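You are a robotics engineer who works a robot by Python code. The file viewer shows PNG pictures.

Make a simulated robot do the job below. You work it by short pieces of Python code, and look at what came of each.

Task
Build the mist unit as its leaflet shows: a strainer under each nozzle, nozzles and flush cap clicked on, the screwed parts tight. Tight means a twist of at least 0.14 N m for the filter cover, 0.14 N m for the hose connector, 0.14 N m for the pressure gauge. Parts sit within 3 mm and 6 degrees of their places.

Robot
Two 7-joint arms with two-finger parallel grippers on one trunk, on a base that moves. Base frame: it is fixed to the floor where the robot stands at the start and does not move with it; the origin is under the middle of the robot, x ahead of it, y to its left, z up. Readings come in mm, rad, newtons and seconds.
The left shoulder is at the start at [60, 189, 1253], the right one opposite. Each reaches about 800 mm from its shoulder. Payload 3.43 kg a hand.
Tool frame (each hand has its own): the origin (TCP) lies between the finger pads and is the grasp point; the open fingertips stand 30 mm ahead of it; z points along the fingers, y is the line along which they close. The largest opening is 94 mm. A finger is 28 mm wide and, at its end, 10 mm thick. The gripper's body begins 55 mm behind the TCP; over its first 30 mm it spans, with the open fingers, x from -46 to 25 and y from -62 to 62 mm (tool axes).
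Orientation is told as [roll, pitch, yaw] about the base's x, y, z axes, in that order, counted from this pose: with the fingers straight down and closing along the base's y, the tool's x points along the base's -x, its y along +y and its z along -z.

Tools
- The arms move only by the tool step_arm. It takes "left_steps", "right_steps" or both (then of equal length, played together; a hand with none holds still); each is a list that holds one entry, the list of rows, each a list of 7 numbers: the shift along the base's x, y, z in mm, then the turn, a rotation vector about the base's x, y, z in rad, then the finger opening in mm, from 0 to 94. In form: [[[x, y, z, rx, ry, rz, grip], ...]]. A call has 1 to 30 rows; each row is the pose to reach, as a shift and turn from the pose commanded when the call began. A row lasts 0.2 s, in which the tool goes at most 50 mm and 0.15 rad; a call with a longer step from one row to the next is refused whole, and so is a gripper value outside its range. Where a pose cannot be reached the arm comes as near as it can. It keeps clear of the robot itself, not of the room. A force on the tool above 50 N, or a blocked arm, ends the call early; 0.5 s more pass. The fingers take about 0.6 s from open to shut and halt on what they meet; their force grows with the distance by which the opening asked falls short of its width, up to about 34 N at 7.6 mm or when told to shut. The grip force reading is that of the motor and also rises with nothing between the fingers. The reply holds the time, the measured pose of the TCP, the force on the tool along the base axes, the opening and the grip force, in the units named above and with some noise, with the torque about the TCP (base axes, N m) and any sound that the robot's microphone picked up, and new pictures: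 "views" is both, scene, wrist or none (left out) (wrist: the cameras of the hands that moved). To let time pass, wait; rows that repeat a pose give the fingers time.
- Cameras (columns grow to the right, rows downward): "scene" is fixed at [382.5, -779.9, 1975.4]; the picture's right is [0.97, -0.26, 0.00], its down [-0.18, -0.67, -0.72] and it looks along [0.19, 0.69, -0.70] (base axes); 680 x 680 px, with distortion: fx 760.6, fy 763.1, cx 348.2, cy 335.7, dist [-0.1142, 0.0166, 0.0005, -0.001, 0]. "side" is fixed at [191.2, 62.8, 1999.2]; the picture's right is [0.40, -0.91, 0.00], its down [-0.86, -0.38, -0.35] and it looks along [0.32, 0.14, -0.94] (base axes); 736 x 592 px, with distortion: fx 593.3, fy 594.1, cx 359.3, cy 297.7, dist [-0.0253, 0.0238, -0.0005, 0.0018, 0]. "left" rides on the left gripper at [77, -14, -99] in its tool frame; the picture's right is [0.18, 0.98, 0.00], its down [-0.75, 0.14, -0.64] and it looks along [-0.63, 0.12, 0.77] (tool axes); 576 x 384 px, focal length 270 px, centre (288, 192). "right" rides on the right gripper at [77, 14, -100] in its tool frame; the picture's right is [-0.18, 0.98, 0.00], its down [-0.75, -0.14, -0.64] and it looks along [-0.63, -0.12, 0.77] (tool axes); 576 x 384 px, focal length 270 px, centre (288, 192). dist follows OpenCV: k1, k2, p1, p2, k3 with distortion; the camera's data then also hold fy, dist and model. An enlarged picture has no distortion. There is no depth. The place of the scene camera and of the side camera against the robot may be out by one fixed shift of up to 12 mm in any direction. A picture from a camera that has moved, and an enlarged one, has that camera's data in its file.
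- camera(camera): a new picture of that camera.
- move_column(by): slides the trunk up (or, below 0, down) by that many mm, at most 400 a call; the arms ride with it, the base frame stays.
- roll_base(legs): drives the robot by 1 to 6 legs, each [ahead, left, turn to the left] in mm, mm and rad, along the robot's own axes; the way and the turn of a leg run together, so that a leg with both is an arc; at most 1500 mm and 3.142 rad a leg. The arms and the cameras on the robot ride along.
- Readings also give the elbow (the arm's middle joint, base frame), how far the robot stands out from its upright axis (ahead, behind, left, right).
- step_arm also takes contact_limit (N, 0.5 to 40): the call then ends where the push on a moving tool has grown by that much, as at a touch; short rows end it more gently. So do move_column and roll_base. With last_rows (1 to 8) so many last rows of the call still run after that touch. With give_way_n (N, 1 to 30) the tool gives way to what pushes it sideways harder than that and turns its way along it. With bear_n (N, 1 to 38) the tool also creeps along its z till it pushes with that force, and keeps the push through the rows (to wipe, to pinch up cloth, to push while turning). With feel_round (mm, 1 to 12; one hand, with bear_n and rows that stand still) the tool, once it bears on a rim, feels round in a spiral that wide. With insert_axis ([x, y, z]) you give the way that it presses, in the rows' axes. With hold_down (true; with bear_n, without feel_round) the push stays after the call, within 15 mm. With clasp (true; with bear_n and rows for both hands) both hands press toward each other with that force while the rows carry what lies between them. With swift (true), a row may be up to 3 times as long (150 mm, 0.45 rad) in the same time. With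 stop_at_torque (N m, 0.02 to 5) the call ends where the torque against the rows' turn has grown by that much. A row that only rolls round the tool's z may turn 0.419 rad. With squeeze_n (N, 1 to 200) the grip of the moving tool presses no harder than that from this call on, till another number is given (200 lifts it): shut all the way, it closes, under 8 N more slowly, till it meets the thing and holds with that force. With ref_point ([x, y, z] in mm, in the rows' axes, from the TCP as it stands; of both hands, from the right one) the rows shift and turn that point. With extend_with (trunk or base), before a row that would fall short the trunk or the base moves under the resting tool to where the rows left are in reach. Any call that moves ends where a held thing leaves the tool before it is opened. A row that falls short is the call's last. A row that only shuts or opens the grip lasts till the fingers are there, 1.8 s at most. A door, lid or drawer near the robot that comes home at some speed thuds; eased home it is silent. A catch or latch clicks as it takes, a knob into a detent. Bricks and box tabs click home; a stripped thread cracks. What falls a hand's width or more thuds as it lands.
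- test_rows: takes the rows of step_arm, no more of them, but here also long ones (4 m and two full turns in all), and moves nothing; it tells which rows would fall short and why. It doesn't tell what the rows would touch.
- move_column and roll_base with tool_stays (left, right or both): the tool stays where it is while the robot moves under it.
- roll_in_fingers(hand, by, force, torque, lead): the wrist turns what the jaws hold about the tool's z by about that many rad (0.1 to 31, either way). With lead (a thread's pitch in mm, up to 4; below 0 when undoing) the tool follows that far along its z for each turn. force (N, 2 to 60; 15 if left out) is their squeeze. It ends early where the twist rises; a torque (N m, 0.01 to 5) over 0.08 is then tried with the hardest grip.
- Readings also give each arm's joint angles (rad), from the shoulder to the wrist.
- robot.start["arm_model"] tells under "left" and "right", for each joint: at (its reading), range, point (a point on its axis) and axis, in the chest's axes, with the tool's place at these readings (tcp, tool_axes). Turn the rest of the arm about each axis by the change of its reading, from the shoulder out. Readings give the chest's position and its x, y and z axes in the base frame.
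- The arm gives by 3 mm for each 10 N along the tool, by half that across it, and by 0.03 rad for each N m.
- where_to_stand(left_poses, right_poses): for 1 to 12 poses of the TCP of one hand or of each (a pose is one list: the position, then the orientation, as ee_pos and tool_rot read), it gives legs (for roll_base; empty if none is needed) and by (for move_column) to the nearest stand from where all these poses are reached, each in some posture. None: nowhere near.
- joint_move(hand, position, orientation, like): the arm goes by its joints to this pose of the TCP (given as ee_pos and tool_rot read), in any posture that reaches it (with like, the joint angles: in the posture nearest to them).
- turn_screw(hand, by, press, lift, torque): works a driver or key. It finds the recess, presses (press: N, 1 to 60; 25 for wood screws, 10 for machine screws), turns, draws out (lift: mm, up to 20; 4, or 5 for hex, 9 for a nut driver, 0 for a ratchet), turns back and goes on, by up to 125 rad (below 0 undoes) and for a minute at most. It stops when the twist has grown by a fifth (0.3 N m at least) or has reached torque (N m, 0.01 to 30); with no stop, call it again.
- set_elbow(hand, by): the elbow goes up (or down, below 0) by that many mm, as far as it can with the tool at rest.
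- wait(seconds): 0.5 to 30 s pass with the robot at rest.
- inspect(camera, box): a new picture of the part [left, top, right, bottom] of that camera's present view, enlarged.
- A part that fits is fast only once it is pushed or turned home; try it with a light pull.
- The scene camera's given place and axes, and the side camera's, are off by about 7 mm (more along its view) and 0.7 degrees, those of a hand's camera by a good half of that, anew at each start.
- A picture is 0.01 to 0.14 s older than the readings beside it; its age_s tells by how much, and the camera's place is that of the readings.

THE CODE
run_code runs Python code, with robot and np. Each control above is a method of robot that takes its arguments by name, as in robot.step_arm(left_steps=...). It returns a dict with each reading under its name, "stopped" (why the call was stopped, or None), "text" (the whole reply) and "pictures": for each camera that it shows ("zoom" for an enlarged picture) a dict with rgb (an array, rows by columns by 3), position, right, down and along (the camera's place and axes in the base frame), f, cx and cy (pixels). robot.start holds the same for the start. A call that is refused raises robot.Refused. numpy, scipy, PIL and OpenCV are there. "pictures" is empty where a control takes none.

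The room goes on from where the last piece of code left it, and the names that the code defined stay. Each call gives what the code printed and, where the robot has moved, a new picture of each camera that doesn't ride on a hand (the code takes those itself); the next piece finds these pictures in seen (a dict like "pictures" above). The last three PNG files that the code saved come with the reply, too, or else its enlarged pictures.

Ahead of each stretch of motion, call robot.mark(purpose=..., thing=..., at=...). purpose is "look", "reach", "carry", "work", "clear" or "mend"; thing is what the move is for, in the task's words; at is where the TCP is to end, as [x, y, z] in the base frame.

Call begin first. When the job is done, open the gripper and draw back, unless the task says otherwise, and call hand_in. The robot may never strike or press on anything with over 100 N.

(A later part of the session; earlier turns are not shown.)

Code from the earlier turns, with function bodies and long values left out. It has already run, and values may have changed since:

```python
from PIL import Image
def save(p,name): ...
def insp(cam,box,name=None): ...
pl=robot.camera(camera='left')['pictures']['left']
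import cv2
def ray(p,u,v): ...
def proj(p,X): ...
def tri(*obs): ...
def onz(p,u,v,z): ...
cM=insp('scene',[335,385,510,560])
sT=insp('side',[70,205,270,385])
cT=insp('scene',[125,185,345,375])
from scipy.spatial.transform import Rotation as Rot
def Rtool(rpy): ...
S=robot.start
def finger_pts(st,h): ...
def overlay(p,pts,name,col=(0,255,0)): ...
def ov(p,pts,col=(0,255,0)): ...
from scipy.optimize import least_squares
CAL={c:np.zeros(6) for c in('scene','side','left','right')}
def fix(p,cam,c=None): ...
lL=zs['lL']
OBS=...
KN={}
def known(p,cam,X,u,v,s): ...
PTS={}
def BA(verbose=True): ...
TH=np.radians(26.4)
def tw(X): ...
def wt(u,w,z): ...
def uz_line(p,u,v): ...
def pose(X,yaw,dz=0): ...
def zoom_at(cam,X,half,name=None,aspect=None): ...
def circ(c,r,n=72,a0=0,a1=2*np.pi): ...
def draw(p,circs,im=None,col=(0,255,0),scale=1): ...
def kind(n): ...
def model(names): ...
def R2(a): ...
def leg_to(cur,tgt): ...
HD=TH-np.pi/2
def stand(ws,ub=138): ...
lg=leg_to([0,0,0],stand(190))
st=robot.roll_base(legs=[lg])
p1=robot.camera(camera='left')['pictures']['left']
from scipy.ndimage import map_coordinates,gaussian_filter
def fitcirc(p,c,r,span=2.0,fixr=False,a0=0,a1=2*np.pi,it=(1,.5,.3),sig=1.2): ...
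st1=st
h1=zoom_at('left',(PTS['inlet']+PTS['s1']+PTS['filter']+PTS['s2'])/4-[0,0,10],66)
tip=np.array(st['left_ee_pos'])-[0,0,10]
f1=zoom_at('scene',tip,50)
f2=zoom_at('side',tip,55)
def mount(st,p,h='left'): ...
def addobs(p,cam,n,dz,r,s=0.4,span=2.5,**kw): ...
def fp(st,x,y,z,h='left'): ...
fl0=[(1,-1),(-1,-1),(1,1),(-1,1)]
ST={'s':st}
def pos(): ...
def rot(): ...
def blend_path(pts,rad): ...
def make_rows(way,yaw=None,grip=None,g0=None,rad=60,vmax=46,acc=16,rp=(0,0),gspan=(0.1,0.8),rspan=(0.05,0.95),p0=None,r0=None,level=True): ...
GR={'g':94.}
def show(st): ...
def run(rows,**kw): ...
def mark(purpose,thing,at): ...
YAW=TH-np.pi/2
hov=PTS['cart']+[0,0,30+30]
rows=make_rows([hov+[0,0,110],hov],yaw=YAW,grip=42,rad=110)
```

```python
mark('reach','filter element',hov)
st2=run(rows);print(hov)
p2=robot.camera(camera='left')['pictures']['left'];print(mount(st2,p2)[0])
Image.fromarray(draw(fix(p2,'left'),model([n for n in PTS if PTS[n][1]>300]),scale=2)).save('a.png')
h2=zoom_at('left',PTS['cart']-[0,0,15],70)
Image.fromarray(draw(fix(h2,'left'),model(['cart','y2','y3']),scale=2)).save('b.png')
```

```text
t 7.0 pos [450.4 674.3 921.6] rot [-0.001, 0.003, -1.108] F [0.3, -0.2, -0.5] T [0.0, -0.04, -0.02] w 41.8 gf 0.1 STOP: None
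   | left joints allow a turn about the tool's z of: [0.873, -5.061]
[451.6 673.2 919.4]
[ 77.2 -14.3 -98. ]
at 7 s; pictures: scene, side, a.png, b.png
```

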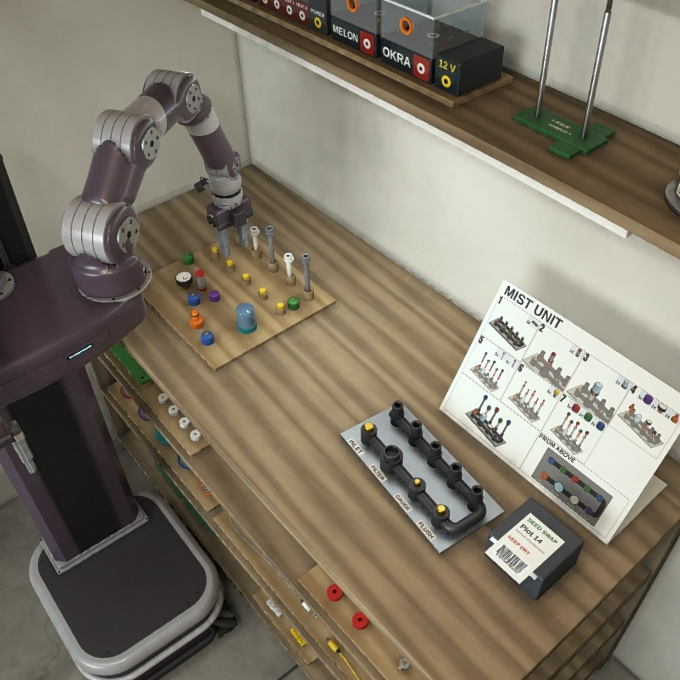

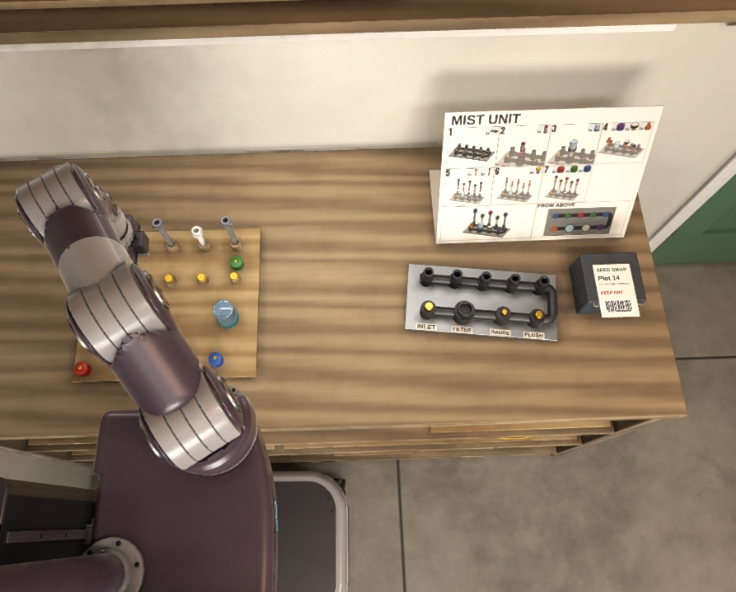

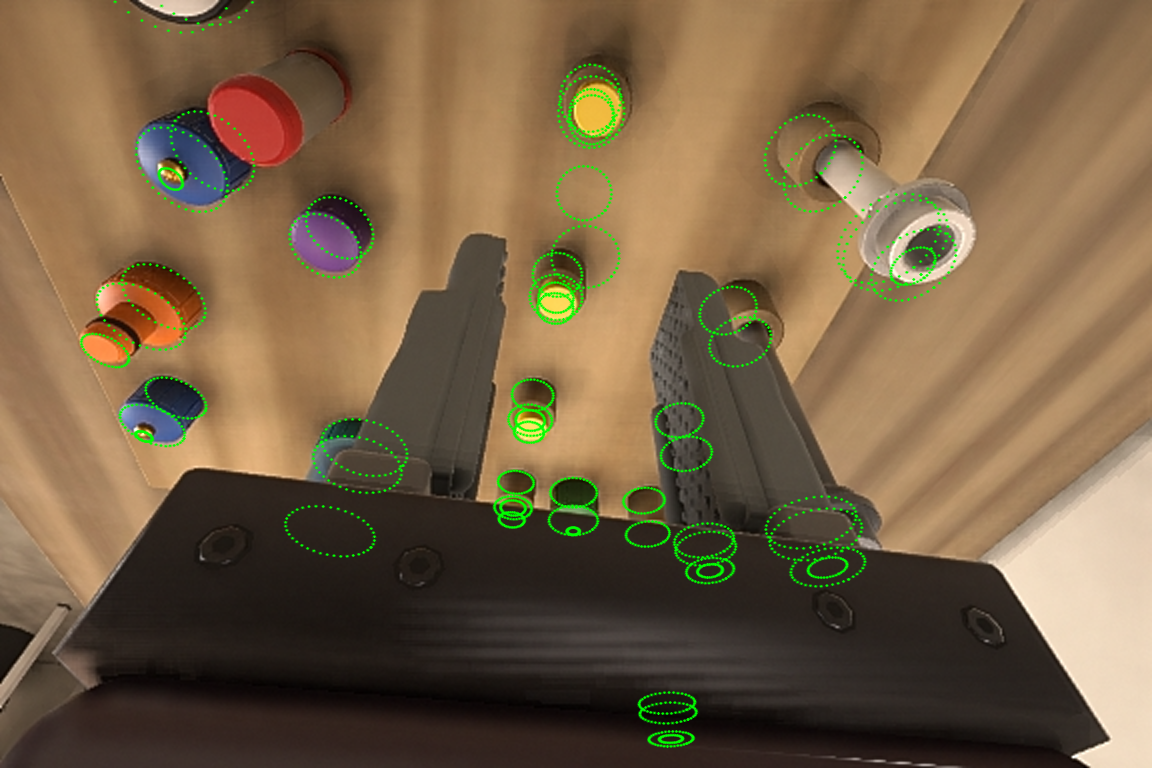

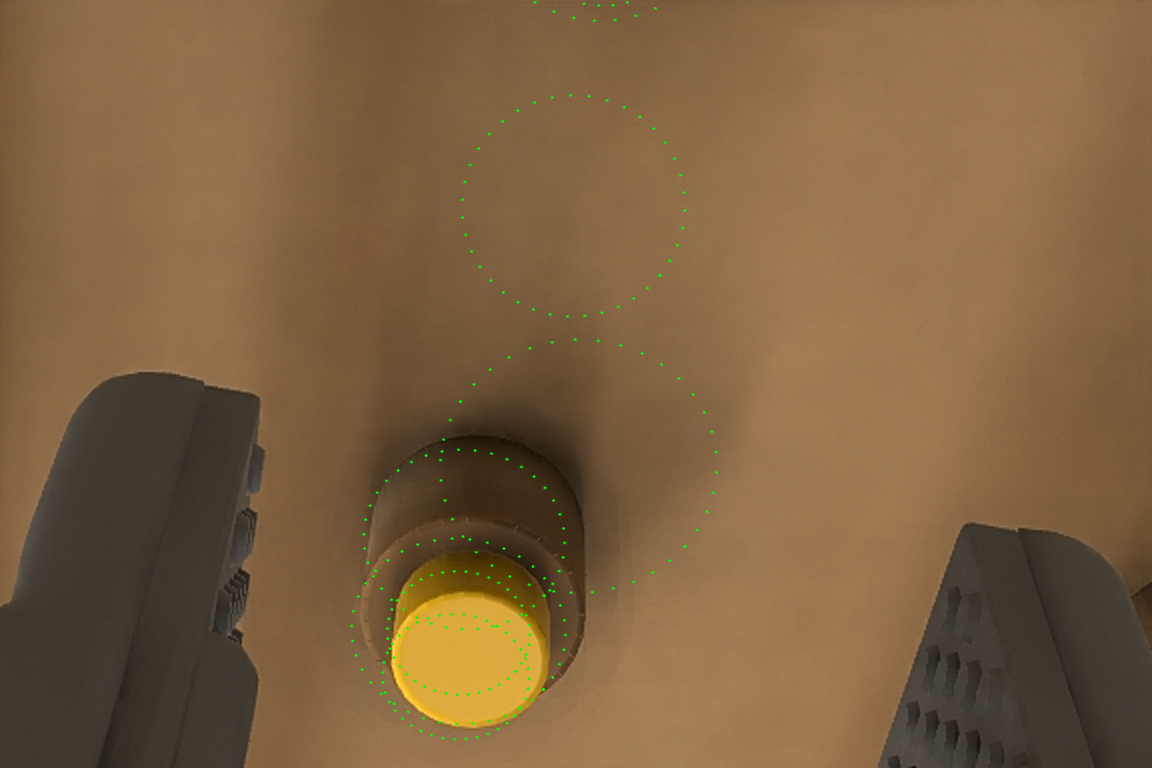

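```python
print(st2['text'])
cT2=insp('scene',[125,185,345,375])
Image.fromarray(np.hstack([cT['rgb'],cT2['rgb']]).astype('uint8')).save('a.png')
h2b=insp('left',[60,5,210,105],'b.png')
cM2=insp('scene',[335,385,510,560]);print('manifold diff',np.abs(gaussian_filter(cM2['rgb'].astype(float),(2,2,0))-gaussian_filter(cM['rgb'].astype(float),(2,2,0))).max())
```

```text
time_s: 7.0
left_ee_pos: [450.4, 674.3, 921.6]
left_tool_rot: [-0.001, 0.003, -1.108]
left_contact_force: [0.3, -0.2, -0.5]
left_torque: [0.0, -0.04, -0.02]
left_gripper_width: 41.8
left_grasp_force: 0.1
left_joint angles: [2.138, 0.885, 0.459, 1.349, -0.003, 0.449, -2.105]
left_elbow: [368.6, 548.3, 1358.7]
right_ee_pos: [25.0, -65.6, 1134.6]
right_tool_rot: [-0.002, 0.0, -1.138]
right_contact_force: [0.6, -0.1, 0.1]
right_torque: [0.04, 0.05, 0.0]
right_gripper_width: 93.9
right_grasp_force: 0.1
right_joint angles: [-0.183, 0.035, 0.298, 2.244, -0.002, 0.564, 0.183]
right_elbow: [-76.6, 76.6, 1551.3]
left joints allow a turn about the tool's z of: [0.873, -5.061]
trunk travel left (down, up): [-825.0, 165.0]
robot x, y, heading: [17.2, 281.5, -1.137]
stands out: [367.0, 278.0, 611.0, 264.0]
chest position: [19.6, 283.0, 1252.0]
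chest axes: [[0.419, -0.908, 0.0007], [0.908, 0.419, -0.0014], [0.001, 0.0012, 1.0]]
manifold diff 13.378792053621112
at 7 s; pictures: a.png, b.png
```

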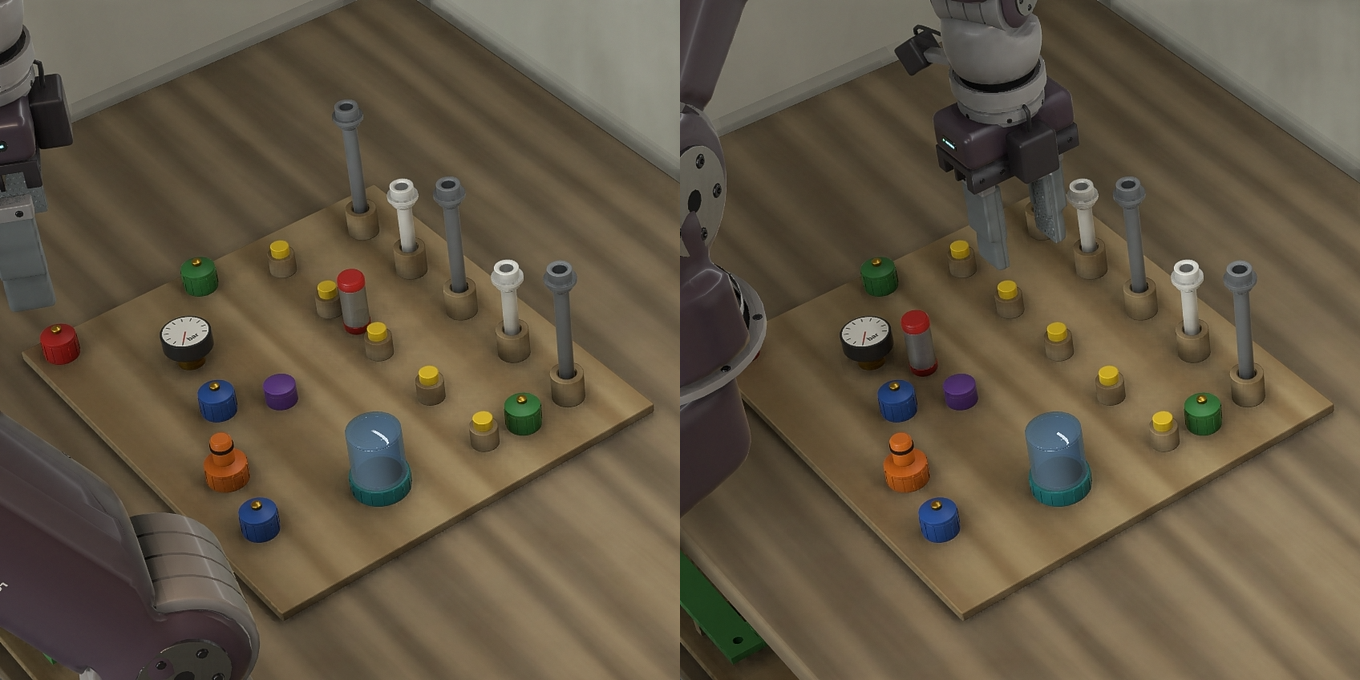

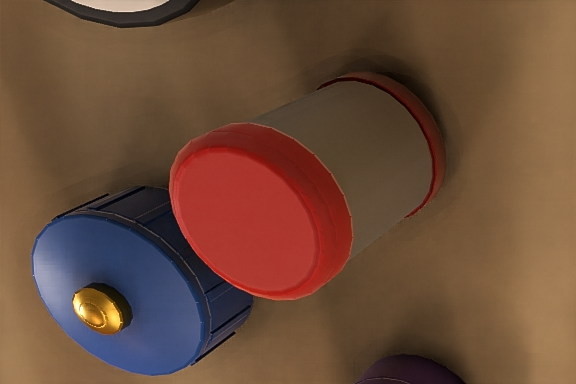

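```python
import os,glob
print('right cam',robot.camera(camera='right')['pictures']['right']['position'])
OBS=[o for o in OBS if o[2]!='cart']
PTS['cart']=tri((fix(cT2,'scene'),915-680,319),(fix(h2b,'left'),248,221))[0];print(PTS['cart'],tw(PTS['cart']))
FE={'y':(-0.4,7.1),'rl':(-0.5,9.6),'rs':(-0.5,9.6),'purple':(-.5,12.5),'hose':(-1,7.8),'cart':(-1,10.4),'s':(0,10.8),'filter':(-.5,15.5),'inlet':(-1,9),'gauge':(-.7,5.5),'flush':(-1,8),'gaugetop':(0,18),'cover':(-1,20),'n':(-7,13.6)}
def tile(ims,n=4,w=380):
    ims=[cv2.resize(i,(w,int(w*i.shape[0]/i.shape[1])),interpolation=cv2.INTER_AREA) for i in ims];h=max(i.shape[0] for i in ims)
    ims=[np.pad(i,((0,h-i.shape[0]),(0,0),(0,0))) for i in ims]
    while len(ims)%n: ims.append(np.zeros_like(ims[0]))
    return np.vstack([np.hstack(ims[i:i+n]) for i in range(0,len(ims),n)])
def crop_draw(q,circs,c,rmm,size=380):
    d=np.dot(np.asarray(c)-q['position'],q['along']);hp=rmm*q['f']/d;u,v=proj(q,c);k=size/(2*hp)
    Mx=np.array([[k,0,size/2-k*u],[0,k,size/2-k*v]])
    im=cv2.warpAffine(np.asarray(q['rgb']).astype('uint8'),Mx,(size,size),flags=cv2.INTER_CUBIC)
    for cc,r in circs:
        for a in proj(q,circ(cc,r,37)):
            x,y=Mx@np.r_[a,1]
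            if abs(x)<1e4 and abs(y)<1e4: cv2.circle(im,(int(x*16),int(y*16)),14,(0,255,0),-1,cv2.LINE_AA,4)
    return im
def meas(cam,n,p=None,span=3,dzr=None,half=None,fixr=False):
    dz,r=FE[kind(n)] if dzr is None else dzr
    if p is None: p=zoom_at(cam,PTS[n]+[0,0,dz],half or {'left':60,'scene':40,'side':45}[cam])
    q=fix(p,cam);c,rr,e=fitcirc(q,PTS[n]+[0,0,dz],r,span=span,fixr=fixr)
    uv=proj(q,c-[0,0,dz]);im=crop_draw(q,[(c,rr)],c,max(r*1.8,16))
    cv2.putText(im,'%s %s r%.2f e%.2f'%(cam,n,rr,e),(5,20),0,.6,(255,255,255),2)
    return dict(p=p,cam=cam,n=n,c=c-[0,0,dz],r=rr,e=e,uv=uv,im=im)
ms=[meas('left',n,span=4) for n in['y2','y3','y4','r2','purple','hose','cart','b1']]
for m in ms: print(m['n'],m['c']-PTS[m['n']],round(m['r'],2))
Image.fromarray(tile([m['im'] for m in ms])).save('a.png')
ms2=[meas('scene',n,span=2) for n in['y1','y2','y3','y4','y5','r2','r3','r4','r5','purple','hose','cart','b1','b2','g1','g2']]
Image.fromarray(tile([m['im'] for m in ms2],w=300)).save('b.png')
ms3=[meas('side',n,p=sT,span=2) for n in['y1','y2','y3','y4','y5','r1','r2','r3','r4','r5','purple','hose','b1','b2','g2','cover']]
Image.fromarray(tile([m['im'] for m in ms3],w=300)).save('c.png')
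```

```text
right cam [   5.1   10.4 1233.8]
[357.5 648.5 857.8] [608.5 421.9 857.8]
y2 [0.4 3.3 0. ] 7.49
y3 [-0.1  1.9  0. ] 7.28
y4 [0.7 1.7 0. ] 7.45
r2 [-4.3  4.3  0. ] 10.3
purple [-0.4  1.   0. ] 12.43
hose [-1.5 -1.2  0. ] 7.16
cart [-0.1  0.1  0. ] 11.02
b1 [-0.4  1.7  0. ] 13.53
at 7 s; pictures: a.png, b.png, c.png
```

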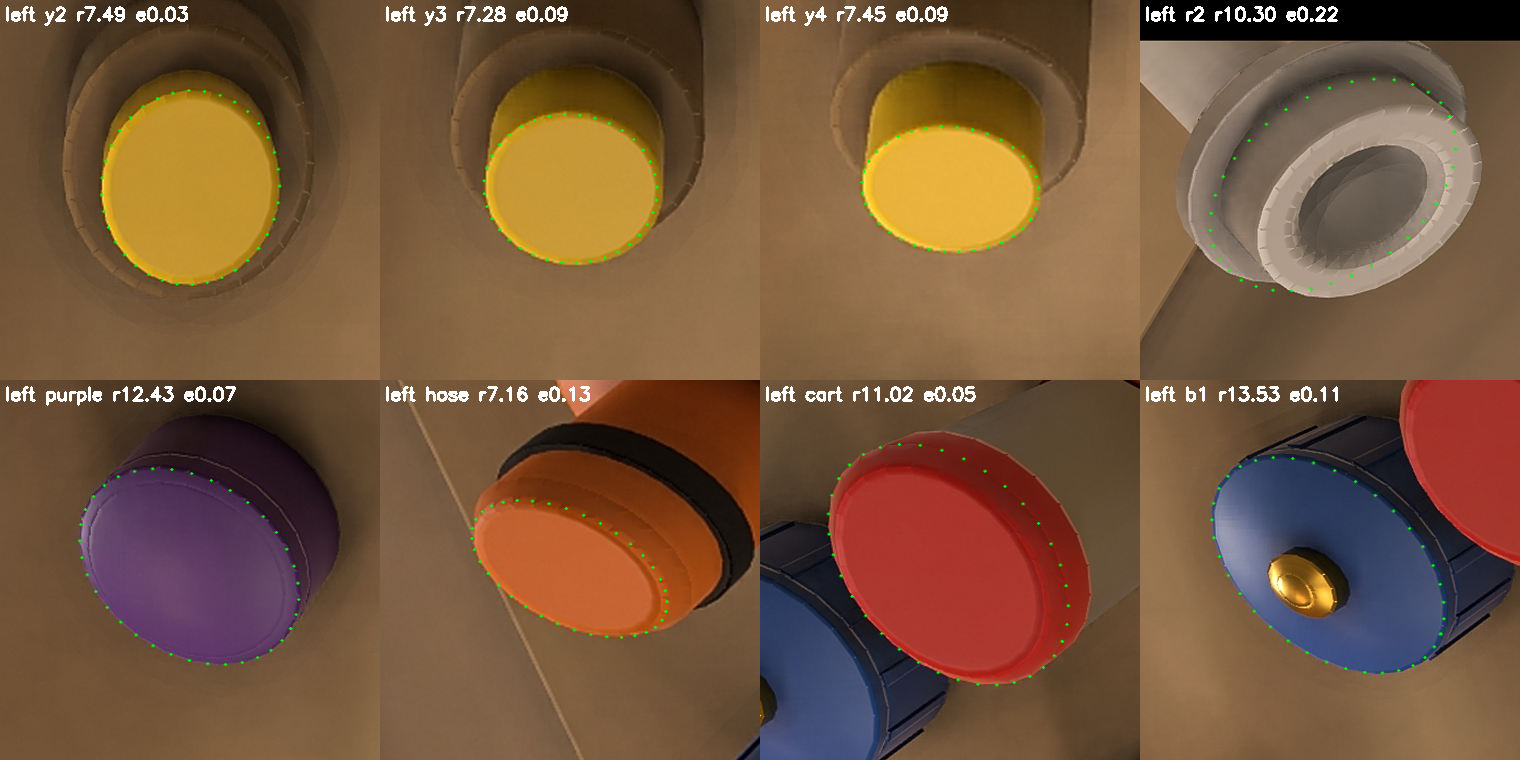

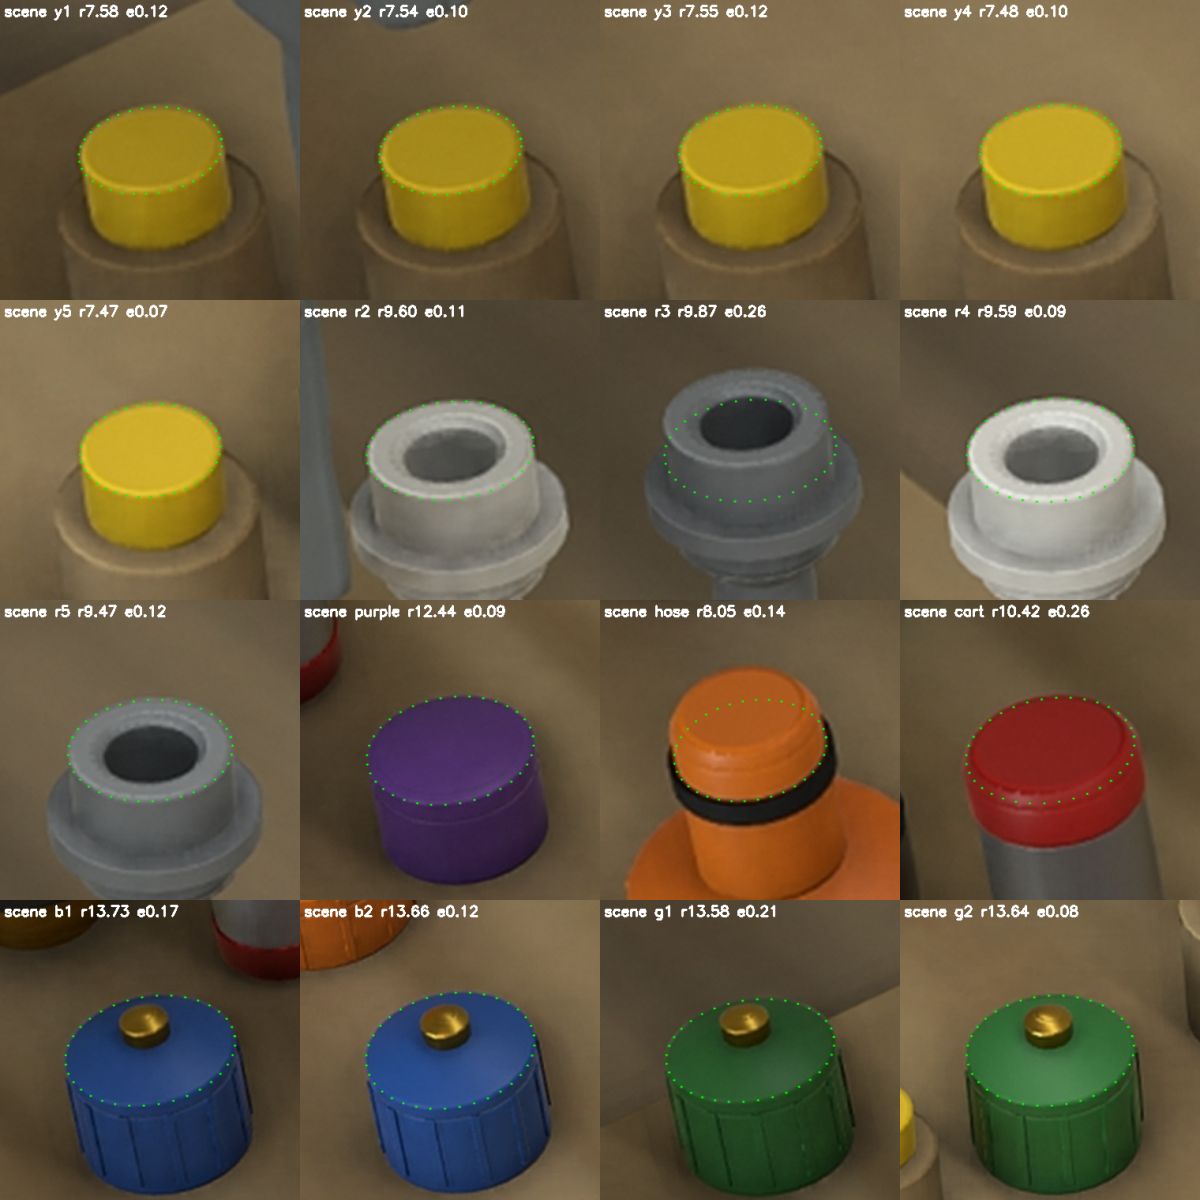

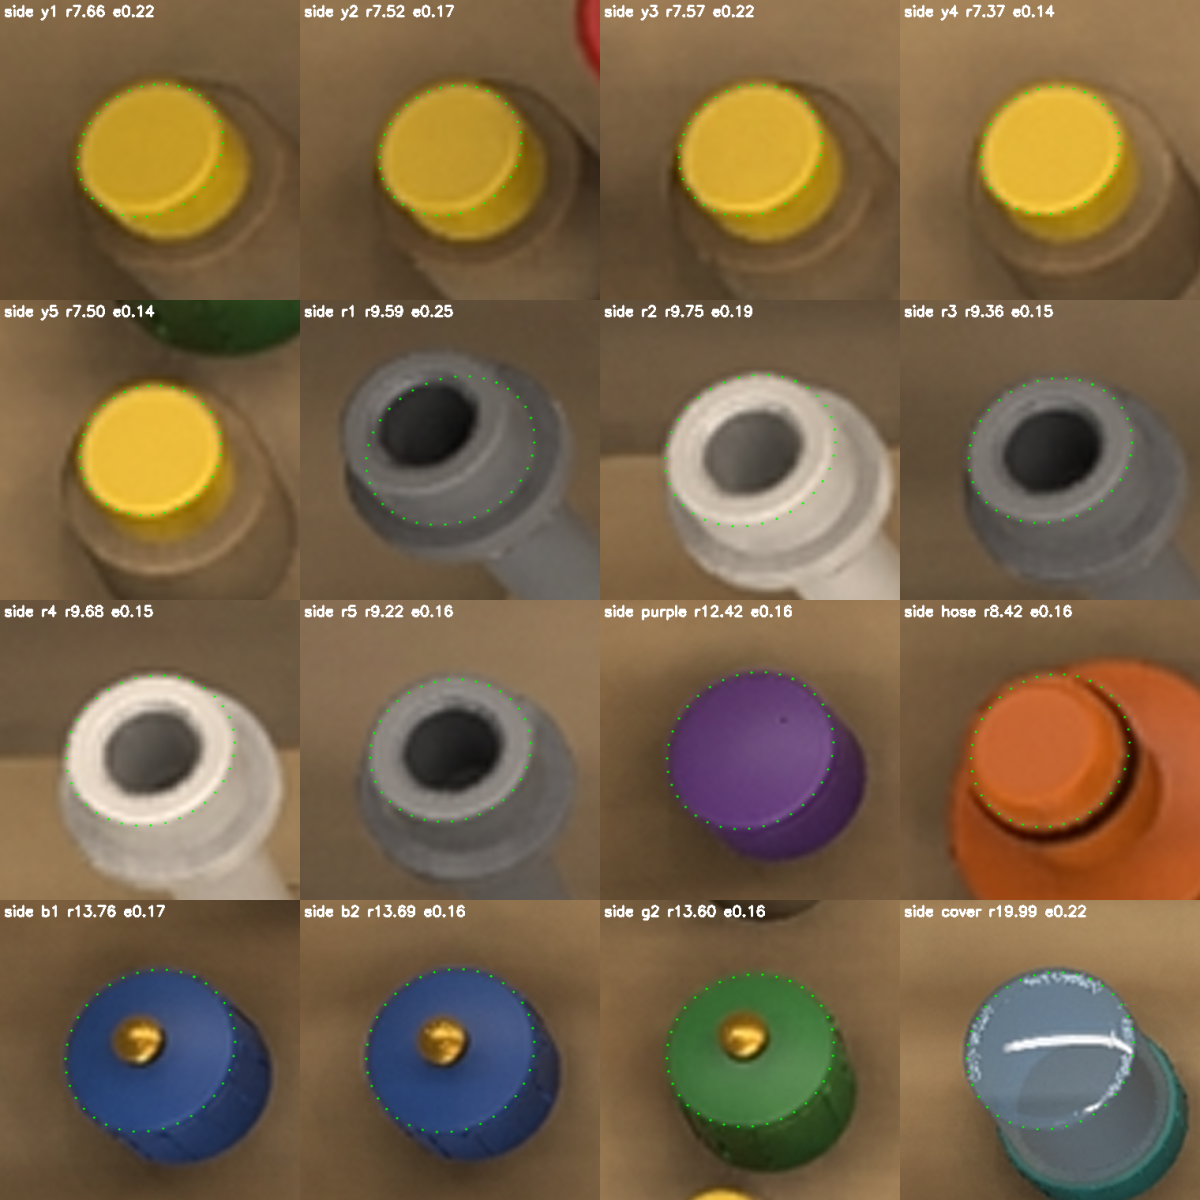

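```python
def put(m,s=0.25,replace=True):
    global OBS
    if replace and m['cam'] in('scene','side'): OBS=[o for o in OBS if not(o[1]==m['cam'] and o[2]==m['n'])]
    OBS.append((m['p'],m['cam'],m['n'],m['uv'][0],m['uv'][1],s))
for m in ms:
    if m['n'] in('y2','y3','y4','purple','b1'): put(m)
    if m['n'] in('hose','cart'): put(m,.8)
for m in ms2:
    if m['n'] not in('r3','hose'): put(m,.3 if m['n']!='cart' else .8)
for m in ms3:
    if m['n'] not in('r1','hose'): put(m,.3)
def meas2(cam,n,guess,**kw):
    old=PTS[n].copy();PTS[n]=np.array(guess,float)
    try: return meas(cam,n,**kw)
    finally: PTS[n]=old
m=ms[3];q=fix(m['p'],'left');k=380/(2*max(9.6*1.8,16)*q['f']/np.dot(m['c']-q['position'],q['along']))
g=onz(q,*(m['uv']+np.array([40,12])/k),PTS['r2'][2]);mm=[meas2('left','r2',g,p=m['p'],span=1)];put(mm[0])
for n in['s1','s2','s3','s4','s5','filter','inlet','gauge','flush']:
    for cam in('scene','side'):
        m=meas(cam,n,span=1.2);mm.append(m)
Image.fromarray(tile([m['im'] for m in mm],n=5,w=300)).save('a.png')
```

```text
at 7 s; pictures: a.png
```

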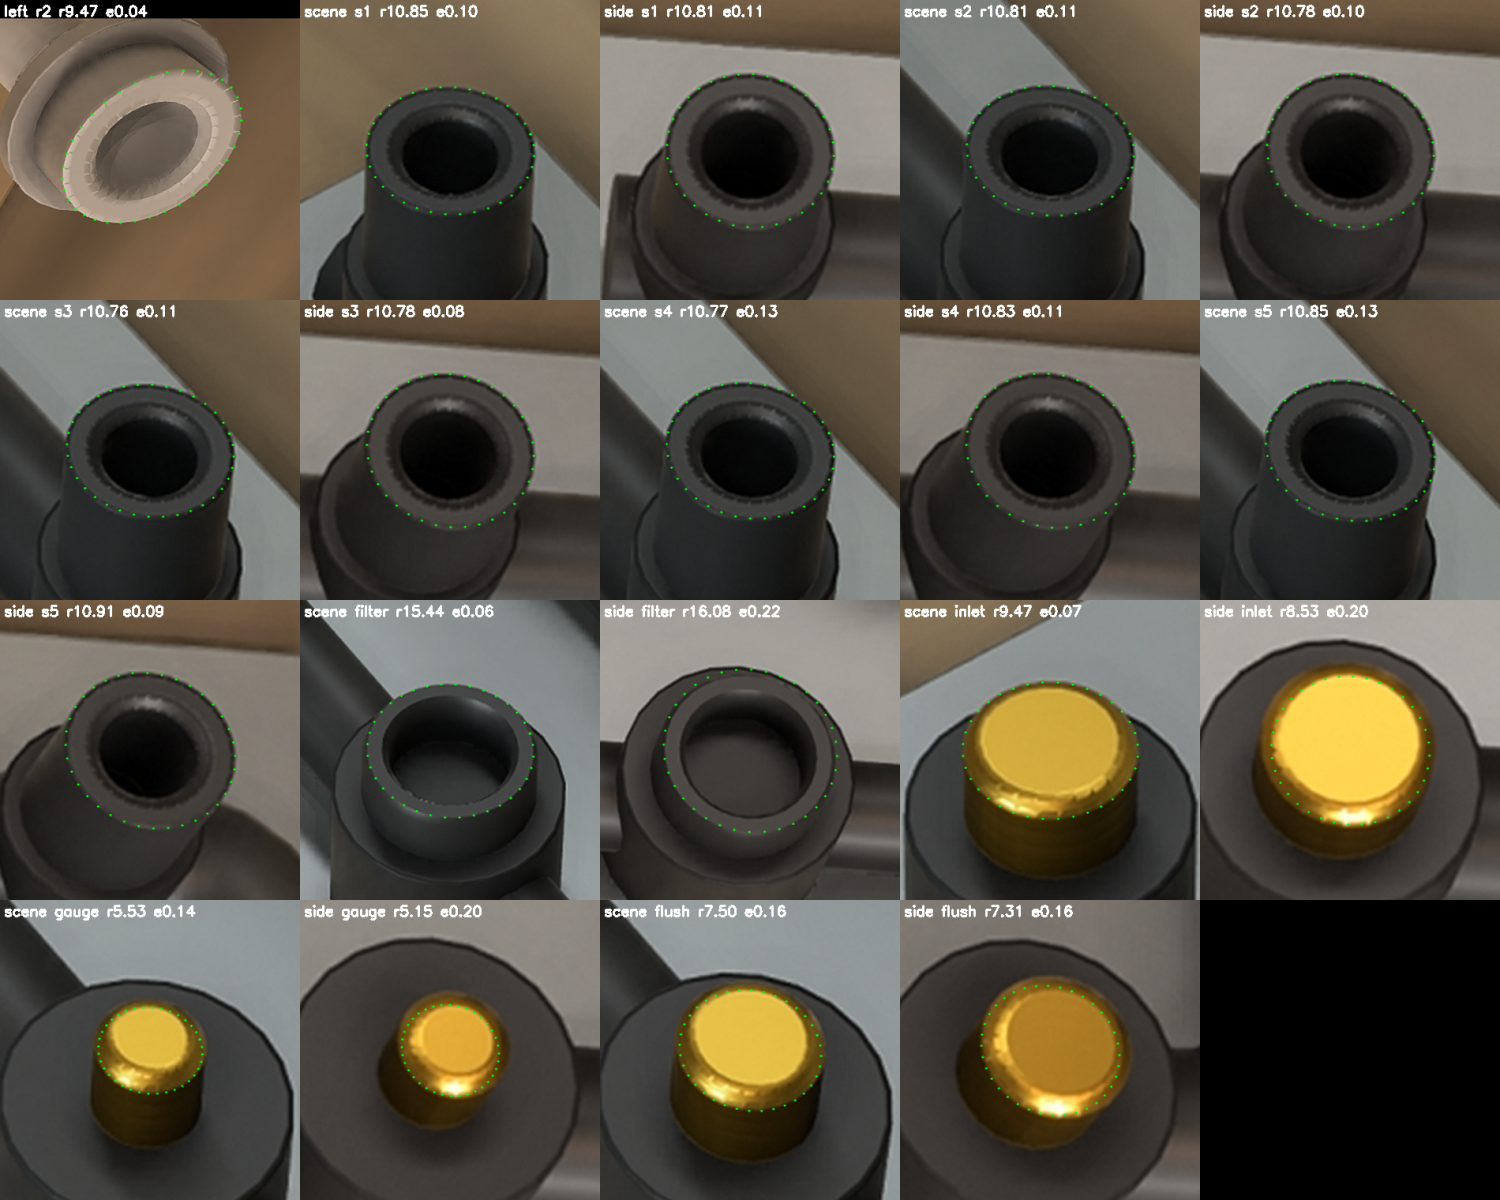

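```python
for m in mm[1:11]: put(m,.2)
put(mm[11],.25)
FE.update({'inlet':(0,7.5),'gauge':(0,4.0),'flush':(0,6.1)})
m4=[meas(c,n,span=1.5) for n in('inlet','gauge','flush') for c in('scene','side')]
m4.append(meas('left','inlet',p=h1,span=2));m4.append(meas('side','filter',span=1,dzr=(0,12.7)))
Image.fromarray(tile([m['im'] for m in m4],n=4,w=300)).save('a.png')
OBS=[o for o in OBS if not(o[0] is h1 and o[2]=='inlet')]
for m in m4: put(m,.25)
SAMEZ=[['s1','s2','s3','s4','s5'],['c1','c2','c3'],['r1','r3','r5'],['r2','r4'],['y1','y2','y3','y4','y5'],['g1','g2','b1','b2','red']]
OBS=[o for o in OBS if o[2] not in('k7','k8')]
OBS=[(o[:5]+(1.2,) if (o[0] is lL and not o[2].startswith('k')) else o) for o in OBS]
BA()
for n in PTS: print(n,PTS[n],tw(PTS[n]))
print(np.linalg.norm(PTS['s1']-PTS['s5']),np.linalg.norm(PTS['y1']-PTS['y5']))
```

```text
scene [  0.2  -4.4 -17.4] [0.0, -1.48, -0.12]
side [2.1 0.3 0.7] [-0.12, -0.46, -0.21]
left [-3.6 -3.5  7.3] [-0.37, 0.3, -0.23]
right [ 0. -0. -0.] [0.0, 0.0, -0.0]
rms 0.4904349009798557
  res scene r3 [-0.5 -1.8]
b1 [334.  603.8 833.3] [567.7 392.3 833.3]
b2 [350.3 463.5 833.5] [519.8 259.4 833.5]
c1 [574.5 135.1 805.5] [ 574.7 -134.4  805.5]
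c2 [ 680.8 -165.2  805.6] [ 536.3 -450.6  805.6]
c3 [ 821.4 -115.5  805.5] [ 684.3 -468.7  805.5]
cart [357.9 648.7 858.5] [609.  421.9 858.5]
cover [443.  487.7 859.4] [613.6 239.9 859.4]
filter [650.4  36.  851.2] [ 598.6 -256.9  851.2]
flush [ 700.2 -105.3  850.3] [ 580.3 -405.6  850.3]
g1 [335.  762.2 833.4] [638.9 533.8 833.4]
g2 [558.3 527.3 833.5] [734.6 224.1 833.5]
gauge [677.  -39.3 850.1] [ 588.9 -336.2  850.1]
gaugetop [318.4 668.7 837.6] [582.5 457.4 837.6]
hose [332.7 524.  845.6] [531.  321.4 845.6]
inlet [625.8 106.6 851. ] [ 608.  -182.7  851. ]
purple [382.2 603.8 823.3] [610.8 370.9 823.3]
r1 [474.6 797.3 932.2] [779.6 503.1 932.2]
r2 [505.6 738.4 892.4] [781.2 436.6 892.4]
r3 [536.5 675.2 932.1] [780.8 366.2 932.1]
r4 [567.1 612.3 892.5] [780.2 296.3 892.5]
r5 [597.7 549.4 932.4] [779.7 226.3 932.4]
red [220.6 703.5 833.4] [510.4 532.  833.4]
s1 [691.9 135.3 859.1] [ 679.9 -186.5  859.1]
s2 [711.9  78.7 859.1] [ 672.7 -246.1  859.1]
s3 [731.8  22.  859.1] [ 665.3 -305.6  859.1]
s4 [751.7 -34.6 859.1] [ 657.9 -365.2  859.1]
s5 [771.6 -91.3 859. ] [ 650.5 -424.8  859. ]
t1 [660.1 524.7 802.7] [824.6 176.5 802.7]
t2 [354.9 374.2 806.7] [484.3 177.4 806.7]
t3 [493.3 867.8 804. ] [827.7 557.9 804. ]
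t4 [188.8 717.1 804.3] [487.9 558.4 804.3]
y1 [402.7 766.  832.2] [701.3 507.  832.2]
y2 [433.4 703.2 832.2] [700.9 437.1 832.2]
y3 [464.1 640.  832.3] [700.3 366.9 832.3]
y4 [495.  577.2 832.4] [700.  296.9 832.4]
y5 [525.8 514.2 832.3] [699.6 226.8 832.3]
240.15352006667916 280.22066958682115
at 7 s; pictures: a.png
```

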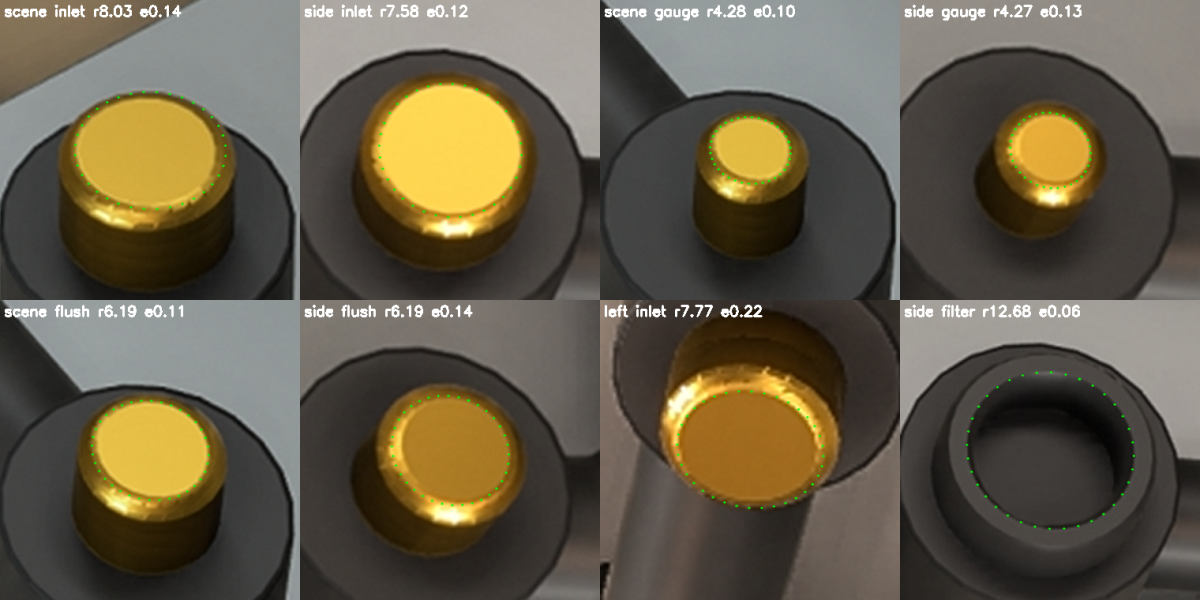

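```python
HD=TH-np.pi/2+0.025
def shoulder(st=None):
    b=(st or ST['s'])['robot x, y, heading'];return tw(np.r_[np.array(b[:2])+R2(b[2])@np.array([59.2,187.7]),0])[:2]
def stand(ws,us=328):
    X=wt(us,ws,0)[:2]-R2(HD)@np.array([59.2,187.7]);return [X[0],X[1],HD]
def ride(ws,us=328):
    b=ST['s']['robot x, y, heading'];t=stand(ws,us)
    return np.r_[np.array(t[:2])+R2(t[2]-b[2])@(pos()[:2]-np.array(b[:2])),pos()[2]]
def drive(ws,purpose,thing,us=328,**kw):
    mark(purpose,thing,ride(ws,us) if not kw else pos())
    lg=leg_to(ST['s']['robot x, y, heading'],stand(ws,us))
    st=robot.roll_base(legs=[lg],**kw);ST['s']=st;show(st);print('   shoulder',shoulder(),'heading err %.3f'%(st['robot x, y, heading'][2]-HD));return st
print(shoulder(),tw(np.r_[stand(204)[:2],0]),tw(ride(204)))
drive(204,'reach','filter element')
hov=PTS['cart']+[0,0,30+15]
rows=make_rows([hov+[0,0,15],hov],yaw=YAW,grip=38,rad=30)
t=robot.test_rows(left_steps=[rows])['text'];print(t)
if t.startswith('every row'):
    mark('reach','filter element',hov);st3=run(rows);print(st3['left_joint angles'])
    p3=robot.camera(camera='left')['pictures']['left'];print(mount(st3,p3)[0])
    print('right cam',robot.camera(camera='right')['pictures']['right']['position'],st3['right_ee_pos'])
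    Image.fromarray(draw(fix(p3,'left'),model([n for n in PTS if PTS[n][1]>300]),scale=2)).save('a.png')
```

```text
[326.6 180.3] [138.9 258.5   0. ] [692.5 446.7 921.6]
t 8.0 pos [423.8 703.6 921. ] rot [-0.001, 0.004, -1.06] F [0.4, -0.4, 0.0] T [0.01, 0.04, 0.0] w 41.8 gf 0.1 STOP: None
   shoulder [328.6 206.4] heading err -0.002
every row is in reach
t 9.2 pos [357.4 650.6 903.2] rot [-0.001, 0.001, -1.105] F [0.6, -0.8, 0.0] T [-0.01, 0.0, -0.01] w 38.1 gf 0.1 STOP: None
   | left joints allow a turn about the tool's z of: [0.698, -5.236]
[2.222, 0.738, 0.627, 1.59, 0.002, 0.185, -2.243]
[  77.2  -14.2 -100.3]
right cam [  13.4   23.4 1235.1] [35.5, -53.6, 1135.4]
at 9 s; pictures: scene, side, a.png
```

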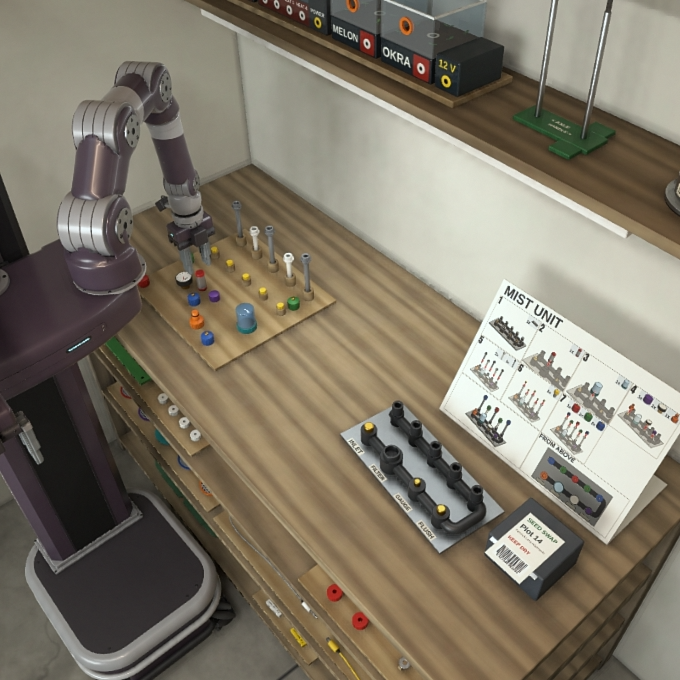

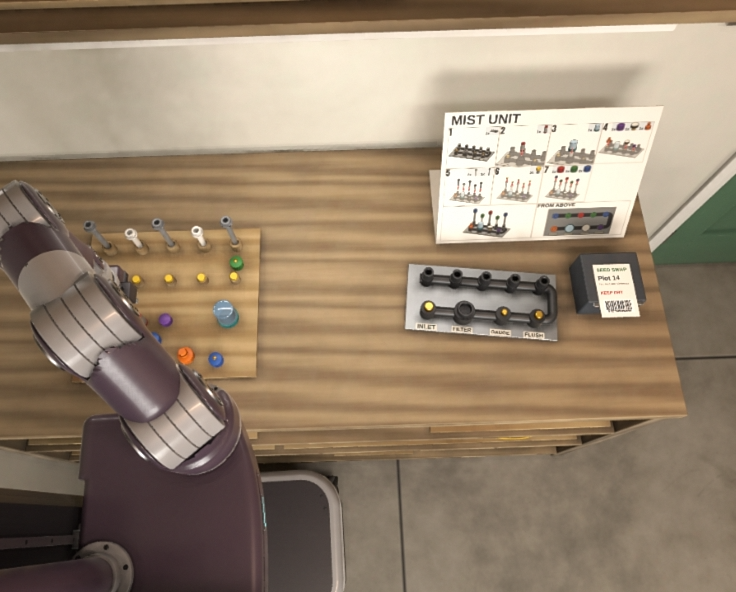

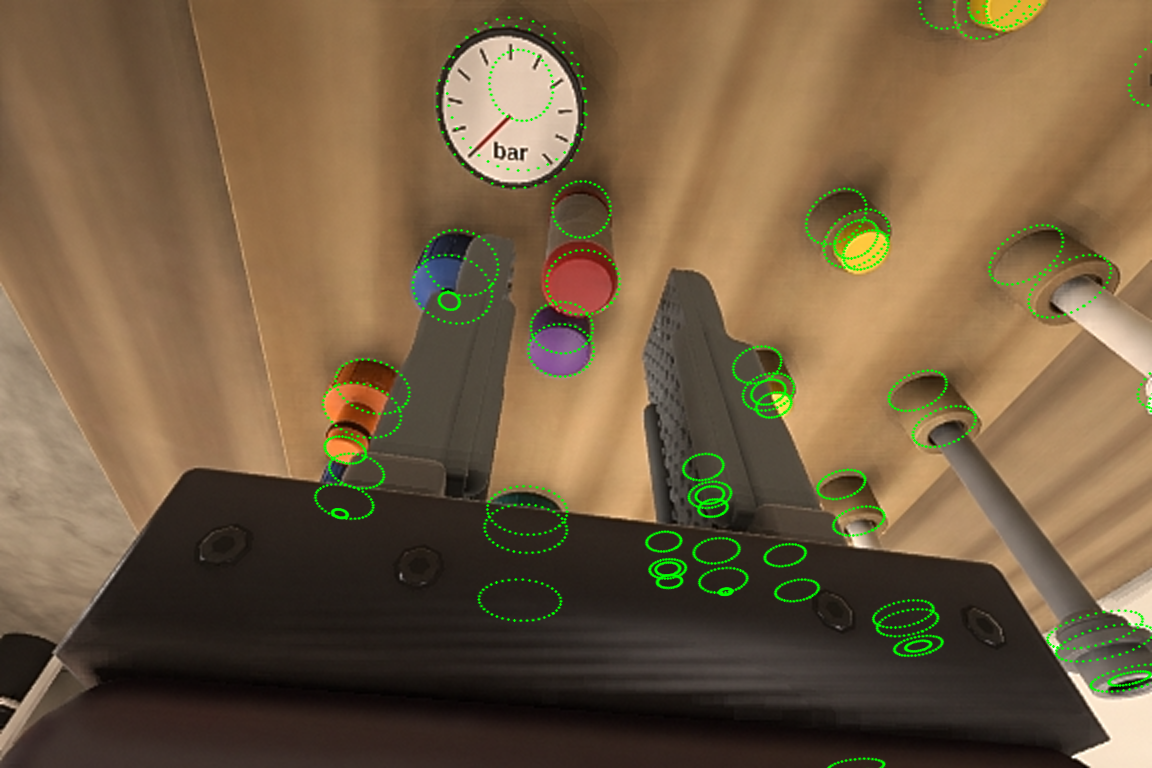

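```python
MT=np.array([76.8,-14.2,-99.6])
_A=np.mean([mount(s_,p_)[1] for s_,p_ in((S,pl),(st1,p1),(st2,p2),(st3,p3))],0);_U,_,_V=np.linalg.svd(_A);MA=_U@_V
def axes(p):
    A=np.array([p['right'],p['down'],p['along']],float).T;U_,_,Vt=np.linalg.svd(A);return U_@Vt
def tool_of(p):
    "tool pose implied by a raw hand-camera picture"
    R=axes(p)@MA.T;return np.array(p['position'])-R@MT,R
def in_tool(p):
    "the same raw picture with its camera given in the tool frame"
    q=dict(p);q['position']=MT.copy();q['right'],q['down'],q['along']=MA.T;q['intool']=True;return q
VIEW={}
def vkey(p): return tuple(np.round(p['position'],1).tolist())
def BA(verbose=True):
    names=sorted({o[2] for o in OBS}-set(KN)); cams=['scene','side','left']
    views=sorted({vkey(o[0]) for o in OBS if o[1]=='left' and not o[0].get('intool')})
    sc=np.array([1,1,1,1000,1000,1000.])
    x0=np.concatenate([CAL[c]*sc for c in cams]+[VIEW.get(v,np.zeros(6))*sc for v in views]+[PTS[n] for n in names]);nv=3+len(views)
    A=np.array([axes(o[0]) for o in OBS]);O=np.array([o[0]['position'] for o in OBS],float)
    D=np.array([a.T@ray(o[0],o[3],o[4])[1] for a,o in zip(A,OBS)]);D/=D[:,2:];sg=np.array([o[5] for o in OBS])
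    ci=np.array([cams.index(o[1]) for o in OBS]);vi=np.array([views.index(vkey(o[0]))+1 if(o[1]=='left' and not o[0].get('intool')) else 0 for o in OBS])
    alln=names+list(KN);pi=np.array([alln.index(o[2]) for o in OBS]);K=np.array(list(KN.values()))
    gz=[[names.index(n) for n in g if n in names] for g in SAMEZ]
    def f(x):
        C=x[:18].reshape(3,6)/sc;V=np.vstack([np.zeros(6),x[18:6*nv].reshape(-1,6)/sc]);P=np.vstack([x[6*nv:].reshape(-1,3),K])
        X=P[pi]-O-V[vi,:3];X=X-np.cross(V[vi,3:],X)
        Xc=np.einsum('nji,nj->ni',A,X)-C[ci,:3];Xc=np.einsum('nji,nj->ni',Rot.from_rotvec(C[:,3:]).as_matrix()[ci],Xc)
        res=[((Xc[:,:2]-D[:,:2]*Xc[:,2:])/sg[:,None]).ravel()]
        for g in gz: res.append((P[g,2]-P[g,2].mean())/.2)
        res+=[C[0]/[10,10,12,.012,.012,.012],C[1]/[10,10,12,.012,.012,.012],C[2]/[4,4,4,.006,.006,.006],(V[1:]/[1,1,1,.001,.001,.001]).ravel()]
        return np.concatenate(res)
    sol=least_squares(f,x0,loss='soft_l1',f_scale=2);x=sol.x;rr=f(x)
    for i,c in enumerate(cams): CAL[c]=x[6*i:6*i+6]/sc
    for i,v in enumerate(views): VIEW[v]=x[18+6*i:24+6*i]/sc
    for i,n in enumerate(names): PTS[n]=x[6*nv+3*i:6*nv+3*i+3].copy()
    if verbose:
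        for c in cams: print(c,CAL[c][:3],np.degrees(CAL[c][3:]).round(2).tolist())
        print('rms %.2f'%np.sqrt(np.mean(rr**2)),'views',[VIEW[v][:3].round(1).tolist() for v in views])
        for i,o in enumerate(OBS):
            if np.abs(rr[2*i:2*i+2]).max()>2: print('  res',o[1],o[2],rr[2*i:2*i+2]*o[5])
OBS=[o for o in OBS if o[2] not in('k9','k10','k11','k12')]
for (sx,sy),a_ in zip(fl0,[(95,73),(96,170),(455,142),(421,218)]): known(in_tool(lL),'left',[14*sx,48*sy,30],*a_,1.2)
known(in_tool(h2),'left',[14,-21.9,30],130,198,.7);known(in_tool(h2),'left',[14,21.9,30],484,261,.7)
FE['cart']=(0,9.0);FE['gaugetop']=(0,18.5)
m5=[meas('left',n,span=2.5) for n in['y2','purple','cart','gaugetop']]+[meas('scene',n,span=2.5) for n in('cart','gaugetop')]
h3=zoom_at('left',pos()-[0,0,30],75)
q=fix(in_tool(h3),'left');im=ov(q,[[sx*14,sy*20,30] for sx in(-1,1) for sy in(-1,1)]+[[0,0,30]])
Image.fromarray(cv2.resize(im,None,fx=2,fy=2,interpolation=cv2.INTER_CUBIC)).save('b.png')
Image.fromarray(tile([m['im'] for m in m5],n=3,w=380)).save('a.png')
```

```text
at 9 s; pictures: b.png, a.png
```

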